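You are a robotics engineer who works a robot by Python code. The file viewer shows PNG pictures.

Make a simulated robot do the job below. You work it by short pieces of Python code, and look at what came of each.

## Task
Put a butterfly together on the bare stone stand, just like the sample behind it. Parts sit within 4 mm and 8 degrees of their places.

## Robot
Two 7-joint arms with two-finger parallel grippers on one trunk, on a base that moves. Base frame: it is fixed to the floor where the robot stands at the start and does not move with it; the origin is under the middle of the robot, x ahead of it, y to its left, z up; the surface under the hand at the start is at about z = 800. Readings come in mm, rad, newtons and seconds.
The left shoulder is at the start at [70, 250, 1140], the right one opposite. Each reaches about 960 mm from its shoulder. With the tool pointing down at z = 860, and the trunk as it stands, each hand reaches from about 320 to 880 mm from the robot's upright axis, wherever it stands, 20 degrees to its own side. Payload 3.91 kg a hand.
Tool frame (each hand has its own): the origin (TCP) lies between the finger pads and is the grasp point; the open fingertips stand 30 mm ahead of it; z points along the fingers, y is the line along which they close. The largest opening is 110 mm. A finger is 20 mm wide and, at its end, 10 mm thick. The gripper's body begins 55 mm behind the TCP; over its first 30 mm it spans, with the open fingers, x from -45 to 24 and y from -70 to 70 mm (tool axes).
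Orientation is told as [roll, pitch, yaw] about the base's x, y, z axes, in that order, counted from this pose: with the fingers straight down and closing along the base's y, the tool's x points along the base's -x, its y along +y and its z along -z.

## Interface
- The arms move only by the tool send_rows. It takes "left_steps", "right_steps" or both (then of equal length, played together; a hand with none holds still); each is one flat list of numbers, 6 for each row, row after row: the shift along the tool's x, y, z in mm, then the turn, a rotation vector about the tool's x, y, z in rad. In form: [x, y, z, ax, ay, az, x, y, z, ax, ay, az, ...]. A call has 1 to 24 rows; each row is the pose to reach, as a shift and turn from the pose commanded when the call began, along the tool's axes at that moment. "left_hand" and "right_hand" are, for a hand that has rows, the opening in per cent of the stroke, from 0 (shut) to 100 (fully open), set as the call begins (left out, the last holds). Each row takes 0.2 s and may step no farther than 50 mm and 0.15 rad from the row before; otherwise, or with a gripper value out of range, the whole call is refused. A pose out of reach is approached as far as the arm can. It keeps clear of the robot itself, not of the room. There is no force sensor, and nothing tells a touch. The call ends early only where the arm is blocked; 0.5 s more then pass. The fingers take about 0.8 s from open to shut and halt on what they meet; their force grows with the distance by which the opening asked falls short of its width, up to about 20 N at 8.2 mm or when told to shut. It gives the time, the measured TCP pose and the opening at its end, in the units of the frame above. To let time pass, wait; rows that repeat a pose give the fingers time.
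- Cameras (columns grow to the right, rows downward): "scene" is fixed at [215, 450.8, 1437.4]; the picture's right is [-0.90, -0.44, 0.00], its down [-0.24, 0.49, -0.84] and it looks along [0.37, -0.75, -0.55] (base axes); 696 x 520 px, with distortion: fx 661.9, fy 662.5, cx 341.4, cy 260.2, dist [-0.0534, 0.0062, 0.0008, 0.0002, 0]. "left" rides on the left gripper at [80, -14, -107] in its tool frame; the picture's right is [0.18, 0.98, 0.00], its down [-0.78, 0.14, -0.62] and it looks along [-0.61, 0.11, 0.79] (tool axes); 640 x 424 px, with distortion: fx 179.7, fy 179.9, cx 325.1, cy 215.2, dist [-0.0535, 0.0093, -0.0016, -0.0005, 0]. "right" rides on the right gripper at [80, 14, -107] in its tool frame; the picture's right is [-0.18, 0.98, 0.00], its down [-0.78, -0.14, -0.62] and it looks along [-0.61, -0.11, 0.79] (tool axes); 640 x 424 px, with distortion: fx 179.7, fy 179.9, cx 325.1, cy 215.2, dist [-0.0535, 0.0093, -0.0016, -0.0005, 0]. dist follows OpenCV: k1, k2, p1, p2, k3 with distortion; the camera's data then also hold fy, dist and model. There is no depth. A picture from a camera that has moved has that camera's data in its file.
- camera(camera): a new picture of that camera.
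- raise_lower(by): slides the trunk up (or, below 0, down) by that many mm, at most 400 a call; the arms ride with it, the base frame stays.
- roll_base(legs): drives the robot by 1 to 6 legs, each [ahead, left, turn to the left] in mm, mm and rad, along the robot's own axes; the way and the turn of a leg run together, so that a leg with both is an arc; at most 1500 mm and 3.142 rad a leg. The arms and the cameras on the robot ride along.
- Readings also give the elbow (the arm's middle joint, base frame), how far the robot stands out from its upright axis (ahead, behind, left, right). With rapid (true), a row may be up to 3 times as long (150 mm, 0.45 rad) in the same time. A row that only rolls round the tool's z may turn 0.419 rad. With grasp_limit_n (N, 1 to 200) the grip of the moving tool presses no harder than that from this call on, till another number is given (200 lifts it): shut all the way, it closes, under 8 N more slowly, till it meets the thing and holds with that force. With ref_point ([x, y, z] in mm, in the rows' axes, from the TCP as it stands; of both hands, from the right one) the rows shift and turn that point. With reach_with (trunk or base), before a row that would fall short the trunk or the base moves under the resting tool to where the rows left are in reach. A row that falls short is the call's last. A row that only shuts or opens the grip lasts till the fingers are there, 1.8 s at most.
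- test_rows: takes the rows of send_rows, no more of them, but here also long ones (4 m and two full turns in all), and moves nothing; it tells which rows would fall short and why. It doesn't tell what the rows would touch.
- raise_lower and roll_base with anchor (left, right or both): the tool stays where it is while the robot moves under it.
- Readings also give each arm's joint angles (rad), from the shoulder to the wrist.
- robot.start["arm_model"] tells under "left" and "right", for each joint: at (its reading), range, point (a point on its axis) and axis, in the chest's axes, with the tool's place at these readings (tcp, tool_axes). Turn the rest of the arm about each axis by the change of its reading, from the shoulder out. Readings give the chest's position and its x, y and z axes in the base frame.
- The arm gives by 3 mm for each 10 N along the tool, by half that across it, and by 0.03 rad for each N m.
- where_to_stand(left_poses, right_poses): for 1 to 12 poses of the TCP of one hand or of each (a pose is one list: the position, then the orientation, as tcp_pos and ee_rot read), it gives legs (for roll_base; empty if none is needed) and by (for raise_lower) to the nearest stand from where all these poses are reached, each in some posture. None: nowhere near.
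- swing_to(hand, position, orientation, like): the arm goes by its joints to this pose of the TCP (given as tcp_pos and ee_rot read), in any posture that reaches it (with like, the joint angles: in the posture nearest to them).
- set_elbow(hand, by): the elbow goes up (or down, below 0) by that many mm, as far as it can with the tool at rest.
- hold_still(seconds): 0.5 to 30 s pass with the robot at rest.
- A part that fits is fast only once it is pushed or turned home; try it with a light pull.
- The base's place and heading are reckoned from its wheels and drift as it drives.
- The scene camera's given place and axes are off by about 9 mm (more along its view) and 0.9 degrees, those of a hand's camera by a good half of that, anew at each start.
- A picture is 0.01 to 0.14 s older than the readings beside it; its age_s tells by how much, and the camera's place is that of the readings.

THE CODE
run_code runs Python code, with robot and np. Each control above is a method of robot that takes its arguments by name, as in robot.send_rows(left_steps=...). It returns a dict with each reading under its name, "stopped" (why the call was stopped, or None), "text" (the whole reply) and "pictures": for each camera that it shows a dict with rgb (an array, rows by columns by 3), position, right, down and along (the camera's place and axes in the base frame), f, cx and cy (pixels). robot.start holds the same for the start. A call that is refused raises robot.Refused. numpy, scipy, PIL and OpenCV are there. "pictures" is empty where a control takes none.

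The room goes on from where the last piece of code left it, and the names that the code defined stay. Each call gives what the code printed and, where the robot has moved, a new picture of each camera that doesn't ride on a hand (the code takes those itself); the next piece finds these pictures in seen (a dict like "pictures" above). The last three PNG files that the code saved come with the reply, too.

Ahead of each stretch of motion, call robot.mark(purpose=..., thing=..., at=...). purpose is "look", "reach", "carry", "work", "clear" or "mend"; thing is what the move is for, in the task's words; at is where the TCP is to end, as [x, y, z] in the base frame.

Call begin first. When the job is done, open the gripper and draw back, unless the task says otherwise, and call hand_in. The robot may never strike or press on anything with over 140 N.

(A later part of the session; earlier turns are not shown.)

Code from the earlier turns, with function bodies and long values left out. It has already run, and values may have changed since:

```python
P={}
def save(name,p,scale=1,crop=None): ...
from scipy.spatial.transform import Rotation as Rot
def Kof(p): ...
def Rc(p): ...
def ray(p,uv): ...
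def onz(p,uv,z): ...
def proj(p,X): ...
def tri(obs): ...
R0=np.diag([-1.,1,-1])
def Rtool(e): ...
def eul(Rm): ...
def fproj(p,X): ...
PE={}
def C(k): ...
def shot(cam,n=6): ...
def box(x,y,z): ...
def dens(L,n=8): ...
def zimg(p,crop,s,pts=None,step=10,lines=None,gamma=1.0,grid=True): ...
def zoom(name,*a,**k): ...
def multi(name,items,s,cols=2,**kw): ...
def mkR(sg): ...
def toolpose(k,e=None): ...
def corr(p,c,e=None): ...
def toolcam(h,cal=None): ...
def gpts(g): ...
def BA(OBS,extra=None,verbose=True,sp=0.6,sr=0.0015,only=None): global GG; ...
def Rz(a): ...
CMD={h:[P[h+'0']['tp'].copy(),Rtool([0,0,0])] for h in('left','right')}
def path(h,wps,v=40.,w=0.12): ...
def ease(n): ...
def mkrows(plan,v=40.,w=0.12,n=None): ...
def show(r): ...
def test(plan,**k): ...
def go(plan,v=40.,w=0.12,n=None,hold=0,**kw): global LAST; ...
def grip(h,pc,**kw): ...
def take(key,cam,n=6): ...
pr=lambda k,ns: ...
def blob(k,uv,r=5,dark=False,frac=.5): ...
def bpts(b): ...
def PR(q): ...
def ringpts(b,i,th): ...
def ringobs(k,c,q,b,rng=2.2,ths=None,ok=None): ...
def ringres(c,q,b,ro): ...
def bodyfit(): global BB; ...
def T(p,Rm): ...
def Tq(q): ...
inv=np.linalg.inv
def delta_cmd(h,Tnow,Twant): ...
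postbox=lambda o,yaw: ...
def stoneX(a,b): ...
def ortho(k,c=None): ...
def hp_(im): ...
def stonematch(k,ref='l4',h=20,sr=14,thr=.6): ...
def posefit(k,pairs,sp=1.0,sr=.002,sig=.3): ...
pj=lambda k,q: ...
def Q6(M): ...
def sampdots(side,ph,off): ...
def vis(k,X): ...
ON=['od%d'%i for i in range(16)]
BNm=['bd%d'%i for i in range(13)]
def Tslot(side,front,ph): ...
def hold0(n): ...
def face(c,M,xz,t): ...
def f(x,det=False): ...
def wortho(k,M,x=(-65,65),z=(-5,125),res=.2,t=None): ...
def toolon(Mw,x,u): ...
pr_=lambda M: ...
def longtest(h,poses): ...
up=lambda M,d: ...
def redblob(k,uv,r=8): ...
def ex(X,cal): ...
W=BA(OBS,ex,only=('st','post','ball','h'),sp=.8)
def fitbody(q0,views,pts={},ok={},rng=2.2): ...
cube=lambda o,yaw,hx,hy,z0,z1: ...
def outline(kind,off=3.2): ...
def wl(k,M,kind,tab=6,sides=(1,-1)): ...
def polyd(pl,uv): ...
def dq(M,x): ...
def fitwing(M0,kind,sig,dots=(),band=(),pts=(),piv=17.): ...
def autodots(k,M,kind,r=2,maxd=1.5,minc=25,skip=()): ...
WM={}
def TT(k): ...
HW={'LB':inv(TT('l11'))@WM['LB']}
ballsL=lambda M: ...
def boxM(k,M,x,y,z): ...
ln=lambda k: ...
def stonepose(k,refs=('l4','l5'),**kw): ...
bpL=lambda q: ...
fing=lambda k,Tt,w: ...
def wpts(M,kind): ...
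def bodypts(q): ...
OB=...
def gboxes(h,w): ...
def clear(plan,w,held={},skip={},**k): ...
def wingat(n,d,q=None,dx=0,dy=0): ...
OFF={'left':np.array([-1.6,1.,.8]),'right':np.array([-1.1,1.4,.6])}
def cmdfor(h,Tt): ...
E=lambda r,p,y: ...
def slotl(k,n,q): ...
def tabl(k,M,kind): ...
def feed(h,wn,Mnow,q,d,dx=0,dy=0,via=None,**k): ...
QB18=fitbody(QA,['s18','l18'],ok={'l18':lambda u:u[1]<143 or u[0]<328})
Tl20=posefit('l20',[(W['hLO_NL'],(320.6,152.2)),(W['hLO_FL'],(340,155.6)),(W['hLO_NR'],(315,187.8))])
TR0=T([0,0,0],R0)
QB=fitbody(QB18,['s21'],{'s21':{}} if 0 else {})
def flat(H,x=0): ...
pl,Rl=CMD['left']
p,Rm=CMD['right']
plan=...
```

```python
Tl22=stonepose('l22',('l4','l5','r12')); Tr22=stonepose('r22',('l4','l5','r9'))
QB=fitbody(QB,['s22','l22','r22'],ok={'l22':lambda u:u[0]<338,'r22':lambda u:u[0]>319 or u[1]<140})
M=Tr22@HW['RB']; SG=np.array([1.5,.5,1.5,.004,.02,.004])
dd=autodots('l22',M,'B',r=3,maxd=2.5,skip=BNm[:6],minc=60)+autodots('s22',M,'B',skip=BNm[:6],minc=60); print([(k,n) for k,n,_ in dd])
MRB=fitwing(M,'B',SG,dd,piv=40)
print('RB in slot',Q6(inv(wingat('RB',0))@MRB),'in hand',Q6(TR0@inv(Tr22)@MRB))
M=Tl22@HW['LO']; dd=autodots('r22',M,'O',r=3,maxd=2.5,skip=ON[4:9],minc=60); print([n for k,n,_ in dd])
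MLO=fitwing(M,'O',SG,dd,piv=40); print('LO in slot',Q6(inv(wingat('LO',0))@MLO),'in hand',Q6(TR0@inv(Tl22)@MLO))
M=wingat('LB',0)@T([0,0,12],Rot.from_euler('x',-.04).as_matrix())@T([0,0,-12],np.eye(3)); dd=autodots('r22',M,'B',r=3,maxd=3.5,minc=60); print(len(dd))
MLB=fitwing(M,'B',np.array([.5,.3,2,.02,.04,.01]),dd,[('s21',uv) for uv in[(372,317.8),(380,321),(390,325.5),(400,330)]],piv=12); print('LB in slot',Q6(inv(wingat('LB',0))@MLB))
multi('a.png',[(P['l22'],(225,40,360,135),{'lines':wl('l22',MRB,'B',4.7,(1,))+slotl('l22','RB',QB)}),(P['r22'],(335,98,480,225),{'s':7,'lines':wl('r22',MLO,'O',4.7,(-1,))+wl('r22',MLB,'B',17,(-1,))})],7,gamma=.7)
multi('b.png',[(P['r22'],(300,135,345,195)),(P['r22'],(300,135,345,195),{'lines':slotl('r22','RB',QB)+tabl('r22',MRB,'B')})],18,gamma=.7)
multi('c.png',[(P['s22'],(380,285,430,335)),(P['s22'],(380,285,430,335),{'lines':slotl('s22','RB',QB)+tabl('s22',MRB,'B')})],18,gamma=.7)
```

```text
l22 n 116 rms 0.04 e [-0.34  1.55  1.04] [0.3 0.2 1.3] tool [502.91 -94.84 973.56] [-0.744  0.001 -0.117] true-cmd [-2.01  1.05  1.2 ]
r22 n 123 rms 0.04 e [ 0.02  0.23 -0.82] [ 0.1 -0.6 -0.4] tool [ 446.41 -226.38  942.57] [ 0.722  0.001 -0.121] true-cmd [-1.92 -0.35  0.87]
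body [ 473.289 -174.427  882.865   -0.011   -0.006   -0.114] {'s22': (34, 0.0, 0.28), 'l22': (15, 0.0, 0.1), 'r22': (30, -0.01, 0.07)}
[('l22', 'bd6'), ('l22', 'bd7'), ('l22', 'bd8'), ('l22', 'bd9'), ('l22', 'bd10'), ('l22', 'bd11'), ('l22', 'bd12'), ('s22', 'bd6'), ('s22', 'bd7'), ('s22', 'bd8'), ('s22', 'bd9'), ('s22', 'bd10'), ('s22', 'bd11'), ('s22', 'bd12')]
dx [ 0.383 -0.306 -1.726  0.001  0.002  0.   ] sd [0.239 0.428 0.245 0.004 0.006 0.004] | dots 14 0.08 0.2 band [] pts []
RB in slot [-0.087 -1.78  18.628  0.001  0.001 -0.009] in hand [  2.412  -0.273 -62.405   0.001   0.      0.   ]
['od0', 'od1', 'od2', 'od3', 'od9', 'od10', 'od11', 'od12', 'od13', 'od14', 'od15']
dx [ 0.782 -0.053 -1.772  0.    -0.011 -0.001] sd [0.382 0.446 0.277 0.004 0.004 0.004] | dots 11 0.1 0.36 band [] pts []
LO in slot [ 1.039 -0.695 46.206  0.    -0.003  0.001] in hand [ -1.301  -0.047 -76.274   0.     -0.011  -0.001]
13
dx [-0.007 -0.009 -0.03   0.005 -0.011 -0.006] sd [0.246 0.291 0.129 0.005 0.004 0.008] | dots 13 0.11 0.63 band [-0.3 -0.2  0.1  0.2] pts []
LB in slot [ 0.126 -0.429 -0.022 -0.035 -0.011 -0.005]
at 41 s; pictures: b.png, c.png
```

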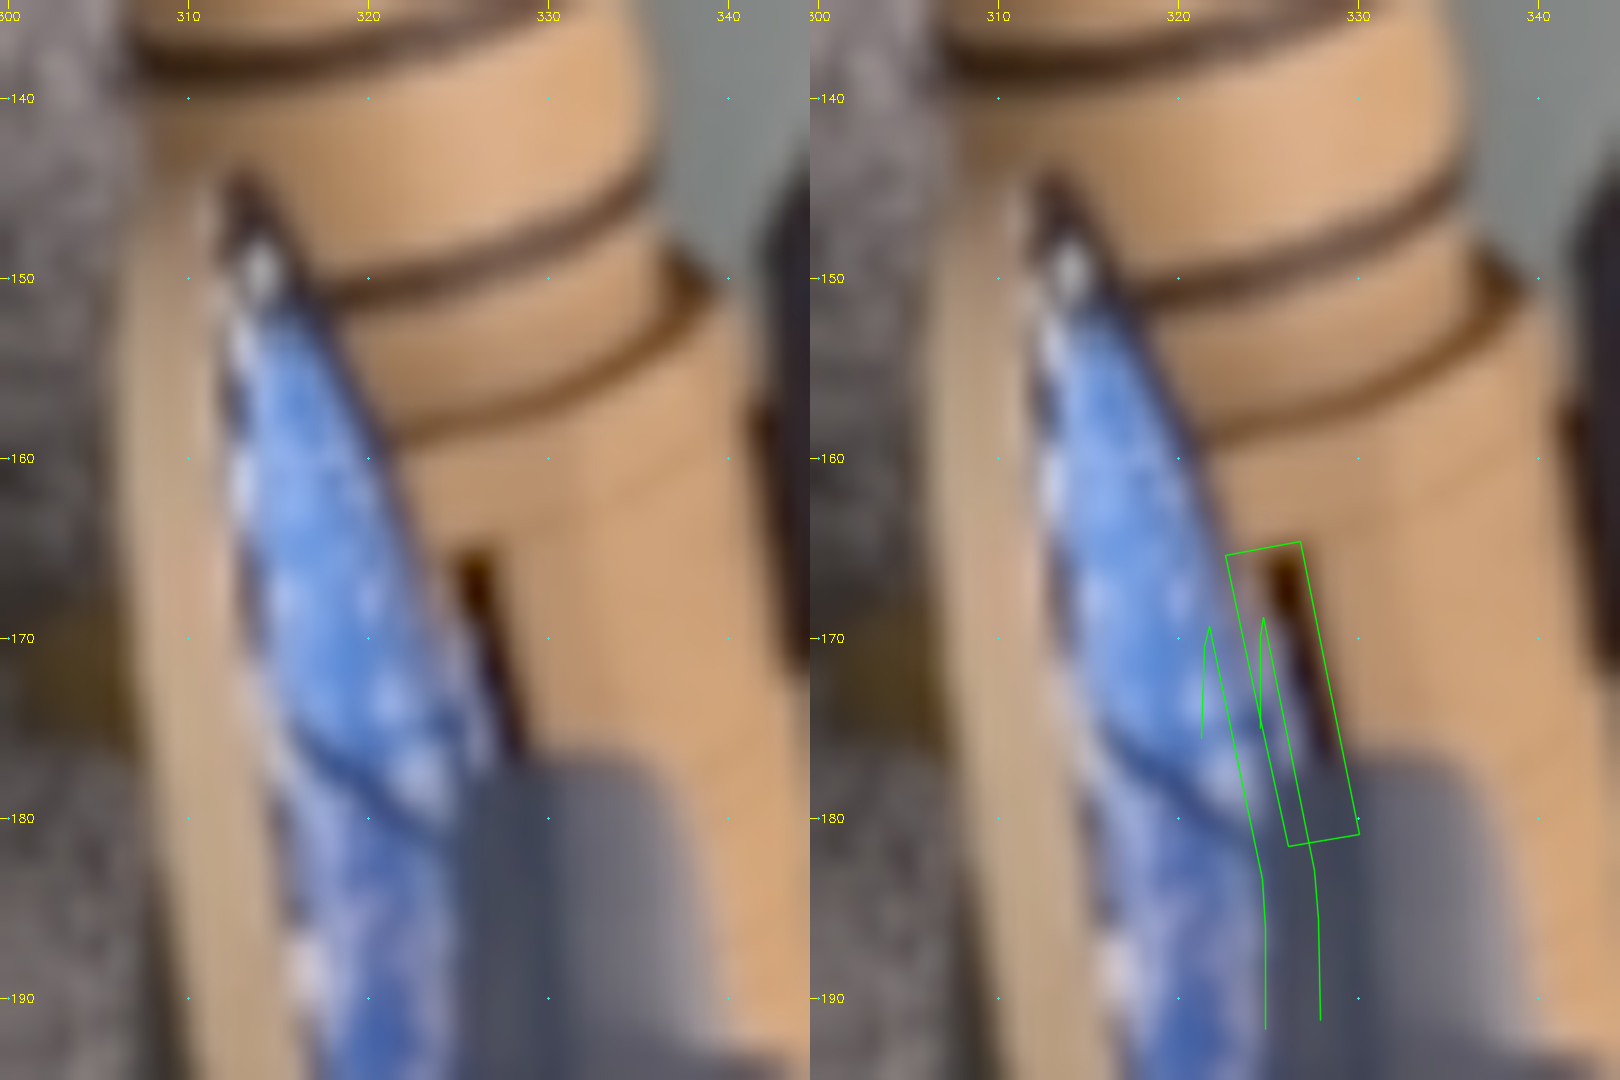

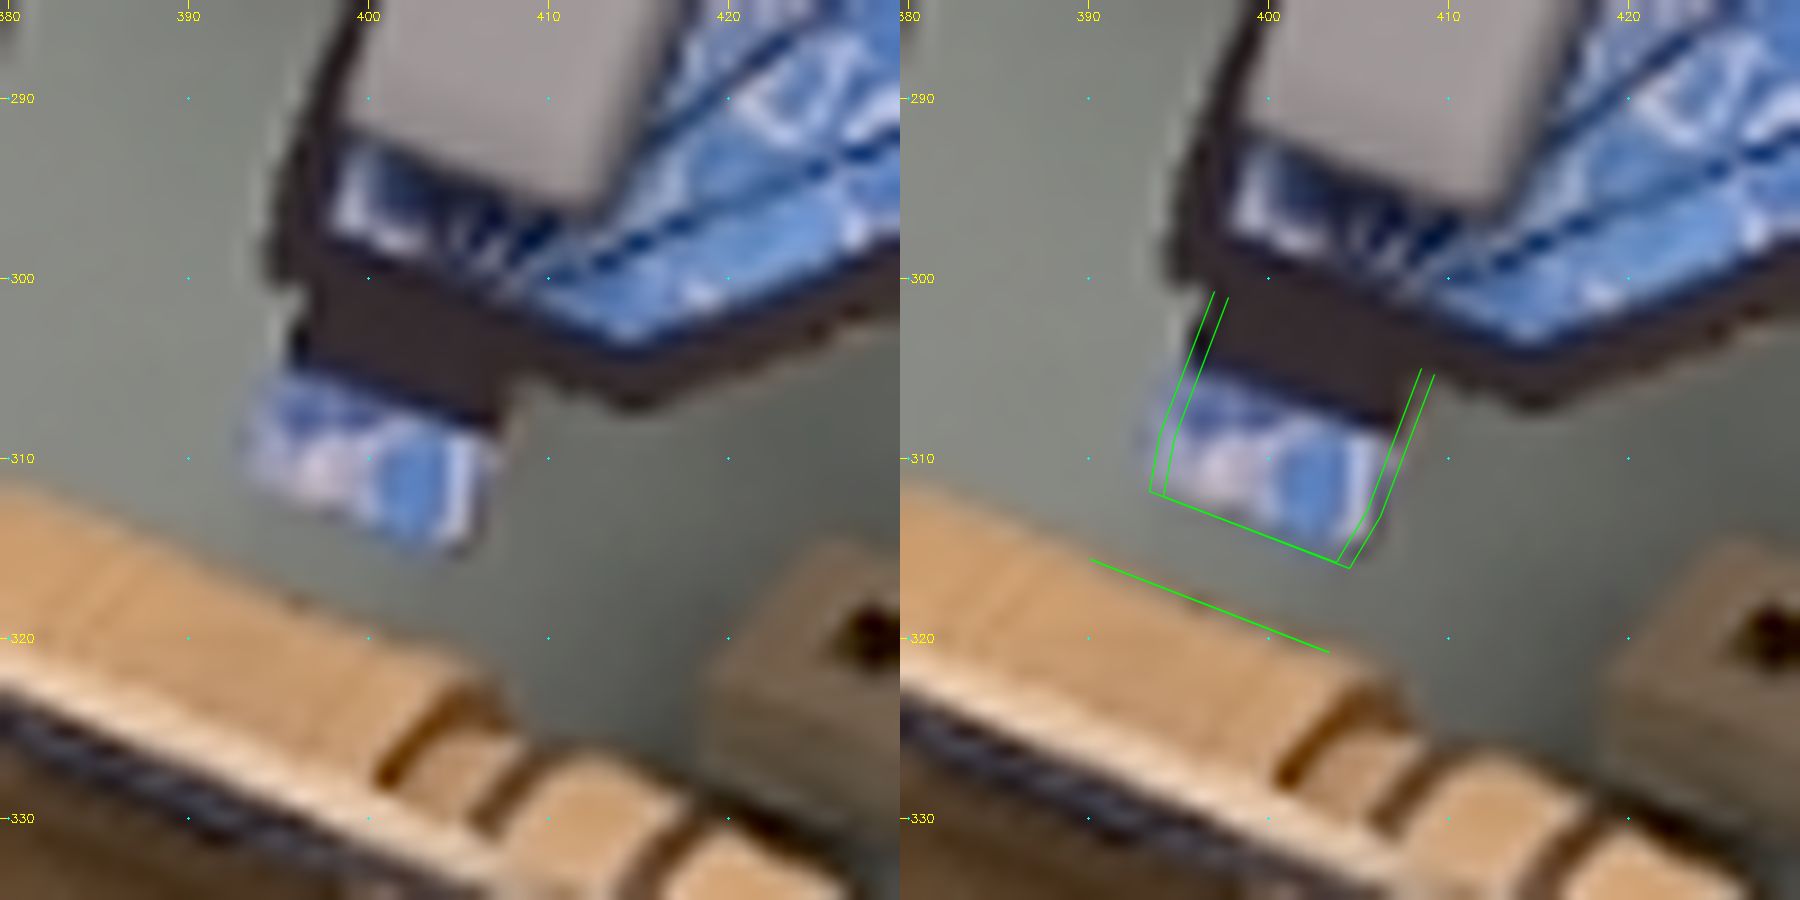

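```python
HW['RB']=inv(Tr22)@MRB@T([.3,.2,0],np.eye(3)); HW['LO']=inv(Tl22)@MLO@T([.3,0,0],np.eye(3))
robot.mark(purpose='work',thing='right hind wing into its slot',at=[448,-213,929])
r=feed('right','RB',Tr22@HW['RB'],QB,9.5,via=15.5,n=4,hold=1)
take('r23','right'); take('l23','left')
Tr23=stonepose('r23',('l4','l5','r9')); M23=Tr23@HW['RB']
print('wing in slot frame',Q6(inv(wingat('RB',0))@M23))
P['l23']['tp']=P['l22']['tp']; P['l23']['tR']=P['l22']['tR']; PE['l23']=PE['l22']
multi('a.png',[(P['r23'],(300,135,345,195),{'lines':slotl('r23','RB',QB)+tabl('r23',M23,'B')}),(P['l23'],(290,90,345,140),{'lines':slotl('l23','RB',QB)+tabl('l23',M23,'B')})],15,gamma=.7)
```

```text
t 42.6 stopped None
left [504.1 -96.1 973.3] [-0.745, -0.002, -0.119] w 2.5 | read-cmd [-0.8 -0.2  0.9] [-1.  0. -1.] q [1.283, 0.394, -1.293, 1.852, 1.576, -1.084, 1.244]
right [ 447.9 -217.8  936.9] [0.72, -0.009, -0.113] w 2.6 | read-cmd [-1.  1.  1.] [-2. -1. -3.] q [1.189, 1.285, -1.319, 2.234, -1.318, 0.93, -2.236]
r23 cam-cmd [-1.1  1.3  0.4] read-cmd [-1.  1.  1.] [-0.9  0.  -3. ]
l23 cam-cmd [-2.2 -0.2 -0.3] read-cmd [-0.8 -0.2  0.9] [ 0.6  3.  -2.1]
r23 n 127 rms 0.05 e [-0.97 -0.89 -0.09] [-0.1 -1.8  0.1] tool [ 446.87 -218.54  936.51] [ 0.721 -0.01  -0.113] true-cmd [-2.04  0.27  0.59]
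wing in slot frame [-0.061  0.251  8.906 -0.001 -0.002  0.004]
at 43 s; pictures: scene, a.png
```

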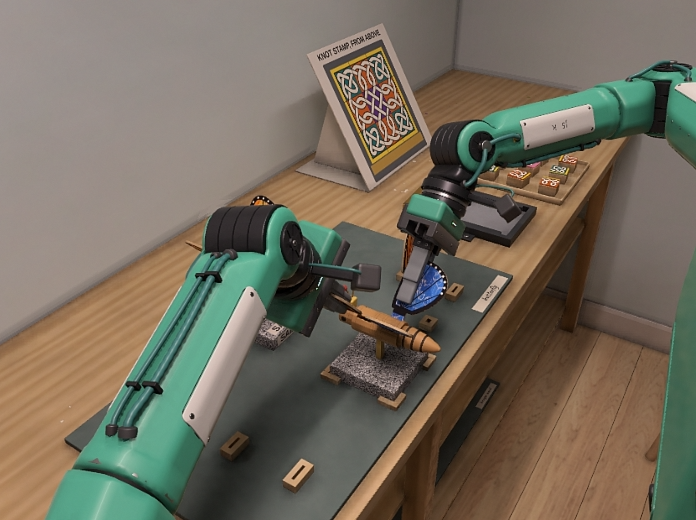

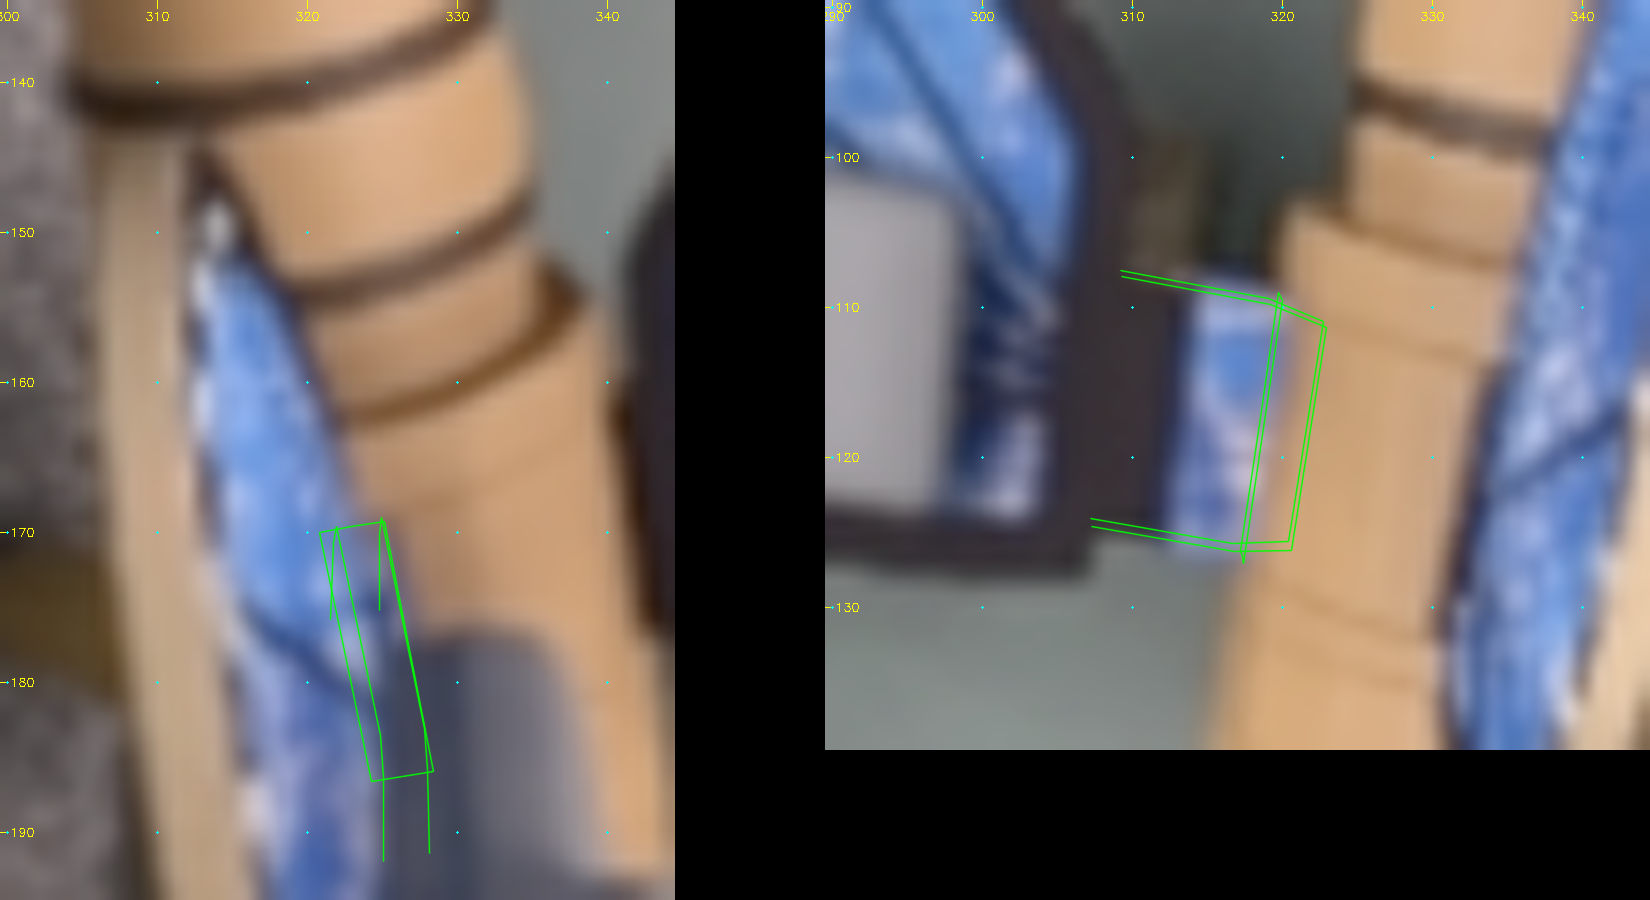

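```python
plan={'right':[delta_cmd('right',M23,wingat('RB',-1.6))],'left':[delta_cmd('left',Tl22@HW['LO'],wingat('LO',18))]}
test(plan)
r=go(plan,n=4,hold=1)
take('r24','right'); take('l24','left'); take('s24','scene')
Tr24=stonepose('r24',('l4','l5','r9')); Tl24=stonepose('l24',('l4','l5','r12'))
QB24=fitbody(QB,['s24','l24','r24'],ok={'l24':lambda u:u[0]<338,'r24':lambda u:u[0]>319 or u[1]<143})
print('RB in slot frame',Q6(inv(wingat('RB',0,QB24))@Tr24@HW['RB']))
M=Tr24@HW['RB']; dd=autodots('l24',M,'B',r=3,maxd=2.5,skip=BNm[:6],minc=60)+autodots('s24',M,'B',skip=BNm[:6],minc=60)
print('RB by dots',Q6(inv(wingat('RB',0,QB24))@fitwing(M,'B',SG,dd,piv=40)))
M24=Tl24@HW['LO']; print('LO in slot',Q6(inv(wingat('LO',0,QB24))@M24))
multi('a.png',[(P['l24'],(300,130,350,195)),(P['l24'],(300,130,350,195),{'lines':slotl('l24','LO',QB24)+tabl('l24',M24,'O')})],16,gamma=.7)
```

```text
{'right': 2, 'left': 2}
every row is in reach
t 43.8 stopped None
left [ 500.7 -113.9  952.3] [-0.745, -0.002, -0.119] w 2.5 | read-cmd [-1.2  0.3  1.2] [-1. -1.  2.] q [1.257, 0.356, -1.321, 1.827, 1.529, -1.056, 1.253]
right [ 448.3 -211.8  928.5] [0.722, -0.007, -0.112] w 2.6 | read-cmd [-1.6  0.3  0.7] [-1. -3. -0.] q [1.176, 1.265, -1.326, 2.232, -1.342, 0.916, -2.224]
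r24 cam-cmd [-0.7  1.4  2.7] read-cmd [-1.6  0.3  0.7] [-0.3 -2.8 -0.1]
l24 cam-cmd [-2.3  1.7  0.1] read-cmd [-1.2  0.3  1.2] [ 0.1 -1.3  3.8]
r24 n 124 rms 0.05 e [-1.2  -0.66 -0.36] [-0.1 -1.2  0.2] tool [ 447.56 -211.93  929.14] [ 0.722 -0.008 -0.112] true-cmd [-2.34  0.22  1.3 ]
l24 n 107 rms 0.03 e [-0.54  0.27  0.42] [-0.2  0.2  0.3] tool [ 499.58 -112.98  952.18] [-0.744 -0.002 -0.117] true-cmd [-2.27  1.27  1.08]
body [ 472.971 -173.55   883.029   -0.011   -0.027   -0.112] {'s24': (34, 0.07, 0.17), 'l24': (13, -0.05, 0.12), 'r24': (24, -0.02, 0.1)}
RB in slot frame [ 0.087  0.01  -0.332  0.001  0.015 -0.012]
dx [-0.206 -0.205 -0.215  0.001  0.002  0.   ] sd [0.221 0.408 0.233 0.004 0.006 0.004] | dots 14 0.15 0.49 band [] pts []
RB by dots [-0.205 -0.168 -0.542  0.001  0.017 -0.012]
LO in slot [ 0.867 -0.051 17.013  0.     0.011  0.013]
at 44 s; pictures: scene, a.png
```

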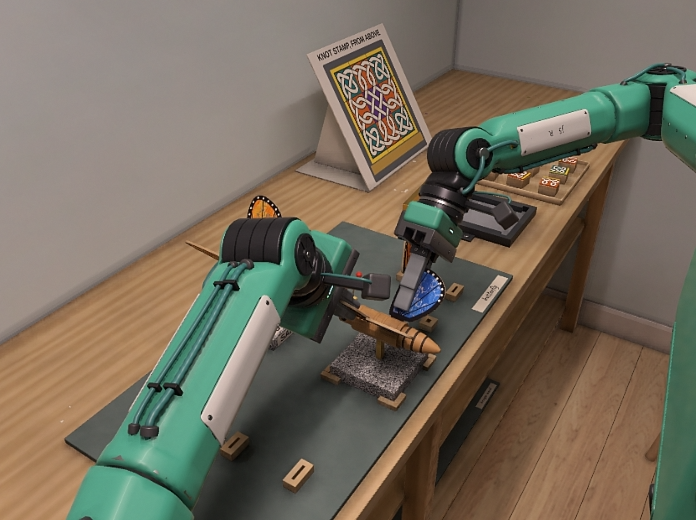

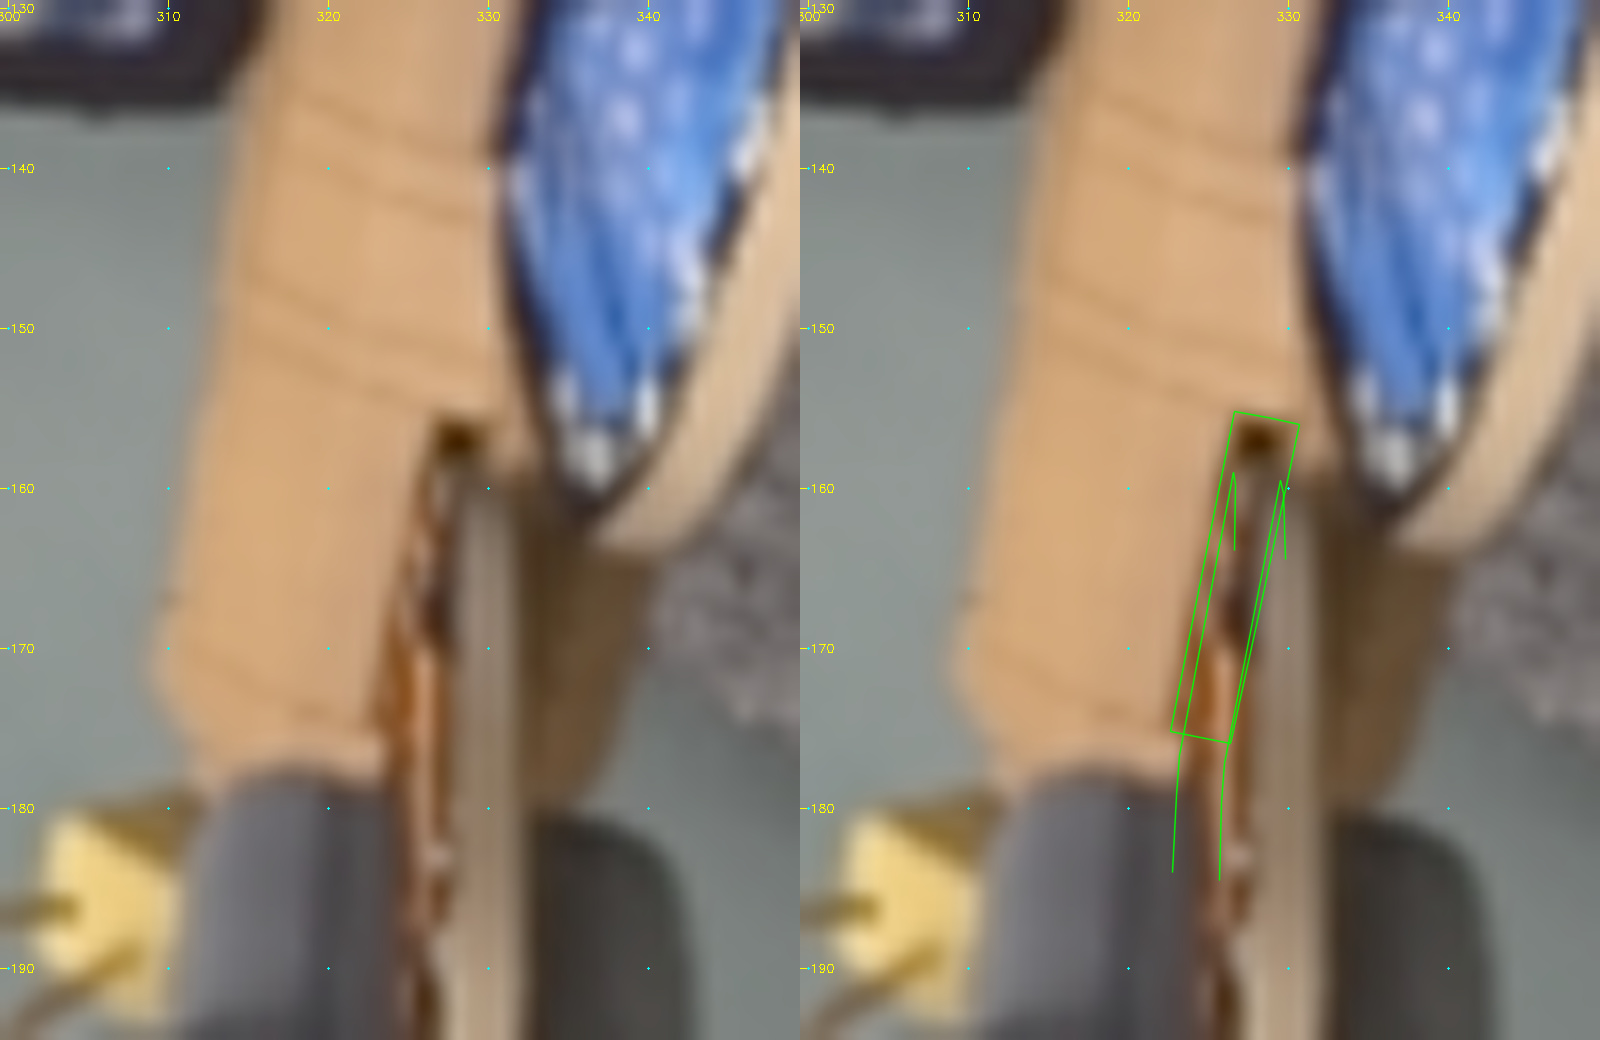

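```python
dd=autodots('r24',M24,'O',r=3,maxd=2.5,skip=ON[4:9],minc=60)
M24b=fitwing(M24,'O',SG,dd,piv=40); print('LO by dots',Q6(inv(wingat('LO',0,QB24))@M24b))
multi('a.png',[(P['r24'],(325,160,385,220)),(P['r24'],(325,160,385,220),{'lines':slotl('r24','LO',QB24)+tabl('r24',M24b,'O')})],15,gamma=.7)
```

```text
dx [-0.139 -0.019  0.404  0.     0.004 -0.001] sd [0.421 0.456 0.231 0.004 0.006 0.004] | dots 6 0.1 0.25 band [] pts []
LO by dots [ 0.566 -0.067 17.42   0.     0.015  0.013]
at 44 s; pictures: a.png
```

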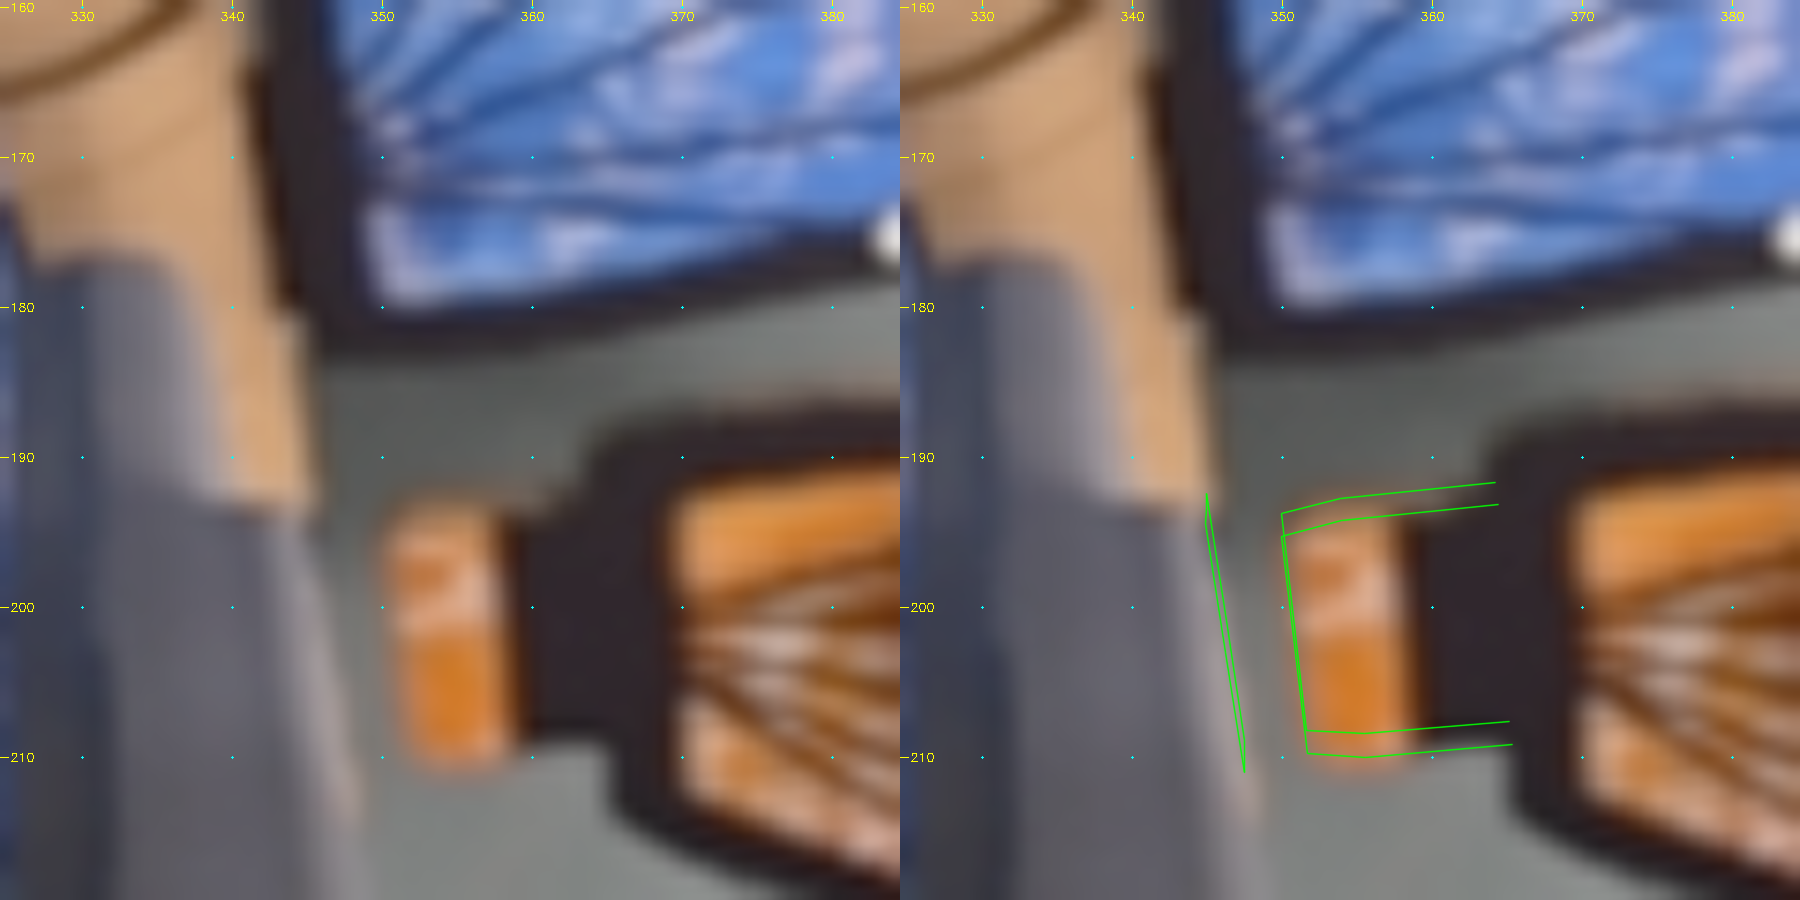

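```python
HW['LO']=inv(Tl24)@M24b@T([.1,0,0],np.eye(3))
robot.mark(purpose='work',thing='left fore wing into its slot',at=[498,-125,939])
r=feed('left','LO',Tl24@HW['LO'],QB24,9.3,via=15,n=3,hold=1)
take('l25','left'); take('r25','right')
Tl25=stonepose('l25',('l4','l5','r12')); M25=Tl25@HW['LO']
print('wing in slot frame',Q6(inv(wingat('LO',0,QB24))@M25))
P['r25']['tp']=P['r24']['tp']; P['r25']['tR']=P['r24']['tR']; PE['r25']=PE['r24']
multi('a.png',[(P['l25'],(300,135,350,195),{'lines':slotl('l25','LO',QB24)+tabl('l25',M25,'O')}),(P['r25'],(325,160,385,220),{'lines':slotl('r25','LO',QB24)+tabl('r25',M25,'O')})],14,gamma=.7)
```

```text
t 44.8 stopped None
left [ 498.5 -119.1  946. ] [-0.743, -0.014, -0.116] w 2.5 | read-cmd [-1.1  0.4  0.9] [2. 6. 4.] q [1.257, 0.347, -1.344, 1.827, 1.504, -1.031, 1.26]
right [ 448.6 -211.9  928.4] [0.722, -0.009, -0.112] w 2.6 | read-cmd [-1.3  0.2  0.6] [-1. -5. -0.] q [1.173, 1.264, -1.328, 2.231, -1.344, 0.915, -2.224]
l25 cam-cmd [-2.1  1.2  1.1] read-cmd [-1.1  0.4  0.9] [1.2 5.6 0.8]
r25 cam-cmd [-0.4  1.3  2.6] read-cmd [-1.3  0.2  0.6] [-0.1 -3.3 -0.5]
l25 n 107 rms 0.04 e [ 0.17  0.43 -0.3 ] [ 0.  -0.1  1.4] tool [ 498.19 -118.23  945.82] [-0.744 -0.015 -0.117] true-cmd [-1.41  1.24  0.7 ]
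wing in slot frame [0.396 0.333 9.096 0.001 0.006 0.003]
at 45 s; pictures: scene, a.png
```

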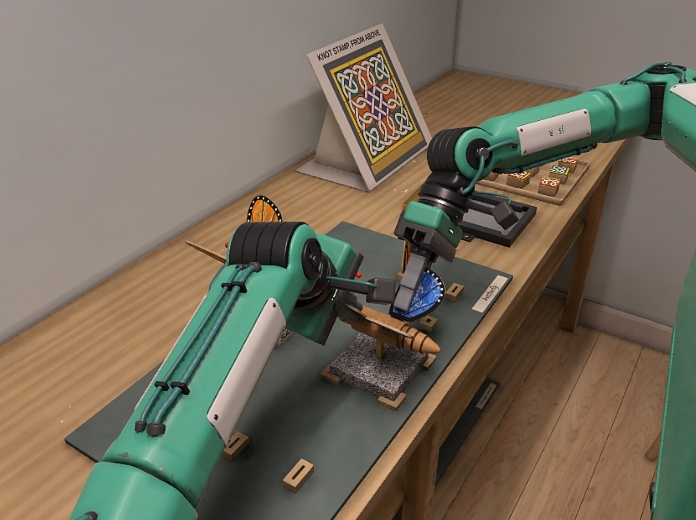

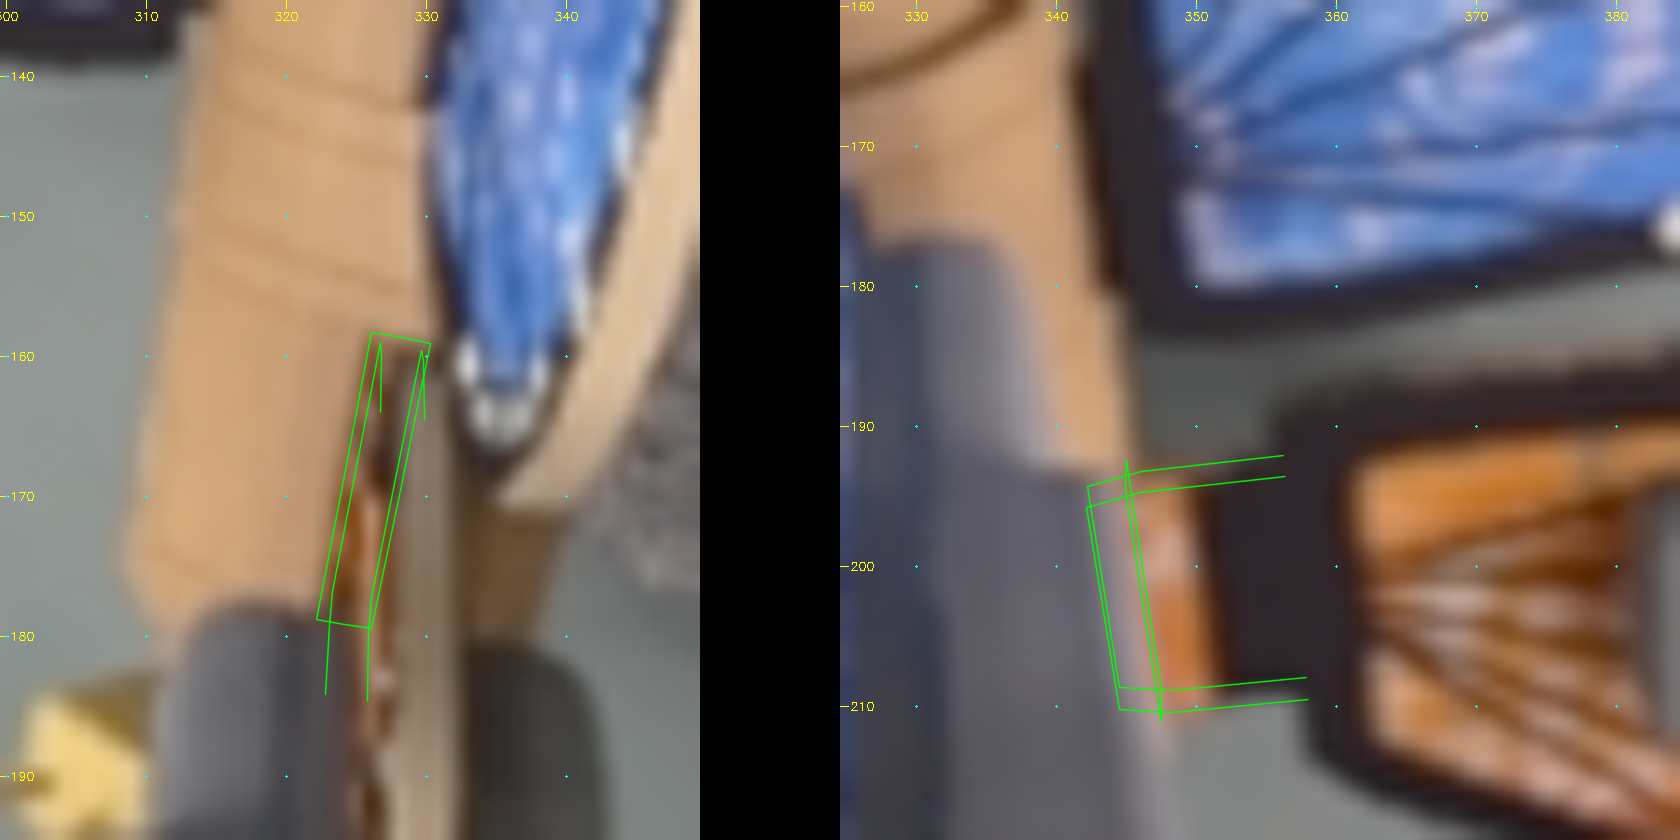

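```python
r=feed('left','LO',M25,QB24,-1.8,dx=.1,dy=.1,n=4,hold=1)
take('l26','left'); take('r26','right'); take('s26','scene')
Tl26=stonepose('l26',('l4','l5','r12')); Tr26=stonepose('r26',('l4','l5','r9')); M26=Tl26@HW['LO']
QB26=fitbody(QB24,['s26','l26','r26'],ok={'l26':lambda u:u[0]<335,'r26':lambda u:u[0]>319 or u[1]<143})
print('wing in slot frame',Q6(inv(wingat('LO',0,QB26))@M26))
dd=autodots('r26',M26,'O',r=3,maxd=2.5,skip=ON[4:9],minc=60)
print('LO by dots',Q6(inv(wingat('LO',0,QB26))@fitwing(M26,'O',SG,dd,piv=40)))
multi('a.png',[(P['r26'],(300,100,450,240))],7,gamma=.7,cols=1)
```

```text
t 45.9 stopped None
left [ 497.5 -125.9  939.9] [-0.744, -0.024, -0.12] w 2.5 | read-cmd [-0.7  1.   2.7] [ 1.  3. -2.] q [1.246, 0.333, -1.353, 1.822, 1.478, -1.019, 1.262]
right [ 448.5 -211.7  928.6] [0.722, -0.009, -0.114] w 2.6 | read-cmd [-1.4  0.4  0.8] [-1. -5. -2.] q [1.175, 1.264, -1.328, 2.231, -1.346, 0.915, -2.224]
l26 cam-cmd [-1.8  1.9  1.2] read-cmd [-0.7  1.   2.7] [-1.7  1.3 -2.9]
r26 cam-cmd [-0.5  1.4  2.7] read-cmd [-1.4  0.4  0.8] [-1.3 -3.2 -1.1]
l26 n 108 rms 0.03 e [ 0.33  0.73 -0.11] [0.5 0.1 2.3] tool [ 497.31 -124.68  939.06] [-0.746 -0.026 -0.118] true-cmd [-0.91  2.19  1.83]
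r26 n 125 rms 0.04 e [-1.2  -0.67 -0.35] [-0.3 -1.4  0. ] tool [ 447.75 -211.87  929.24] [ 0.721 -0.009 -0.113] true-cmd [-2.15  0.28  1.39]
body [ 473.188 -173.605  883.351   -0.011   -0.015   -0.127] {'s26': (33, 0.03, 0.1), 'l26': (10, 0.07, 0.11), 'r26': (24, -0.06, 0.07)}
wing in slot frame [ 0.402  0.211 -0.151 -0.002 -0.021 -0.002]
dx [-0.148 -0.046 -0.303  0.    -0.004 -0.   ] sd [0.4   0.445 0.194 0.004 0.004 0.004] | dots 8 0.11 0.24 band [] pts []
LO by dots [ 0.406  0.173 -0.453 -0.001 -0.024 -0.002]
at 46 s; pictures: scene, a.png
```

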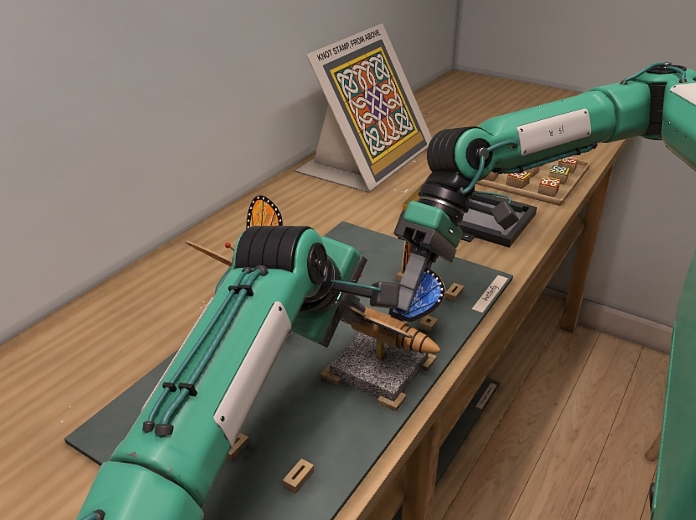

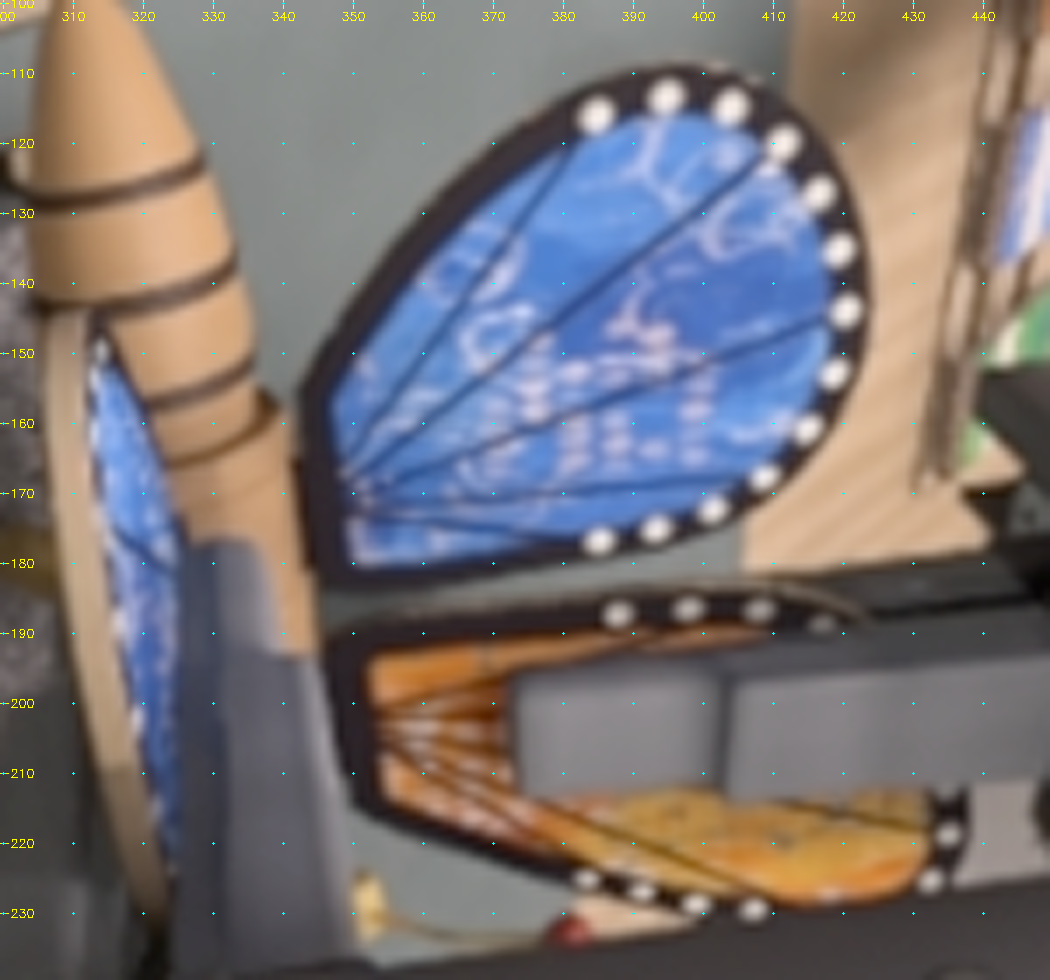

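```python
robot.mark(purpose='clear',thing='right hind wing and left fore wing',at=[504,-68,1003])
pl,Rl=CMD['left']; p,Rm=CMD['right']
r=go({'left':[(pl-Rl[:,2]*1.4,Rl)],'right':[(p-Rm[:,2]*.7,Rm)]},n=1,hold=1,left_hand=23,right_hand=23)
take('l27','left'); take('r27','right')
sag=lambda n,a,q:wingat(n,0,q)@T([0,0,12],Rot.from_euler('x',-a if n[0]=='L' else a).as_matrix())@T([0,0,-12],np.eye(3))
for n in('LB','LO','RB'): OB[n+'in']=wpts(sag(n,.04,QB26),n[1])
OB['body']=bodypts(QB26)
pl,Rl=CMD['left']; p,Rm=CMD['right']
OFF['right']=np.array([-1.4,1.6,1.])
plan={'left':[(pl-Rl[:,2]*35+Rl[:,1]*2,Rl),(pl-Rl[:,2]*88+Rl[:,1]*3,Rl)],
'right':[(p-Rm[:,2]*30-Rm[:,1]*2,Rm),(p-Rm[:,2]*72-Rm[:,1]*3,Rm),([475,-335,1003],E(22,2,-48)),([515,-398,985],E(3,3.5,-88)),cmdfor('right',toolon(WM['RO'],2,75+70)),cmdfor('right',toolon(WM['RO'],2,75))]}
clear(plan,{'left':25,'right':25}); test(plan)
multi('a.png',[(P['l27'],(220,60,400,250)),(P['r27'],(280,80,460,250))],5,gamma=.7)
```

```text
t 46.4 stopped None
left [ 497.7 -125.4  939.8] [-0.746, -0.024, -0.118] w 25.7 | read-cmd [-0.6  0.5  1.5] [-1.  3. -0.] q [1.248, 0.335, -1.353, 1.822, 1.482, -1.021, 1.262]
right [ 449.1 -212.6  929.7] [0.724, -0.007, -0.115] w 25.5 | read-cmd [-0.7  0.   1.3] [ 1. -3. -3.] q [1.173, 1.265, -1.328, 2.232, -1.342, 0.915, -2.225]
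l27 cam-cmd [-0.9  1.5  0.4] read-cmd [-0.6  0.5  1.5] [ 0.7  2.7 -3. ]
r27 cam-cmd [-0.8  1.4  2.3] read-cmd [-0.7  0.   1.3] [-0.1 -2.3 -1.1]
left 21 {'sample': (87, 0), 'body': (12, 1), 'LBin': (18, 1), 'LOin': (9, 1), 'RBin': (45, 0)}
right 21 {'body': (16, 0), 'LBin': (30, 0), 'LOin': (31, 0), 'RBin': (11, 0), 'RO': (11, 20), 'sample': (78, 20)}
{'left': 21, 'right': 21}
every row is in reach
at 47 s; pictures: scene, a.png
```

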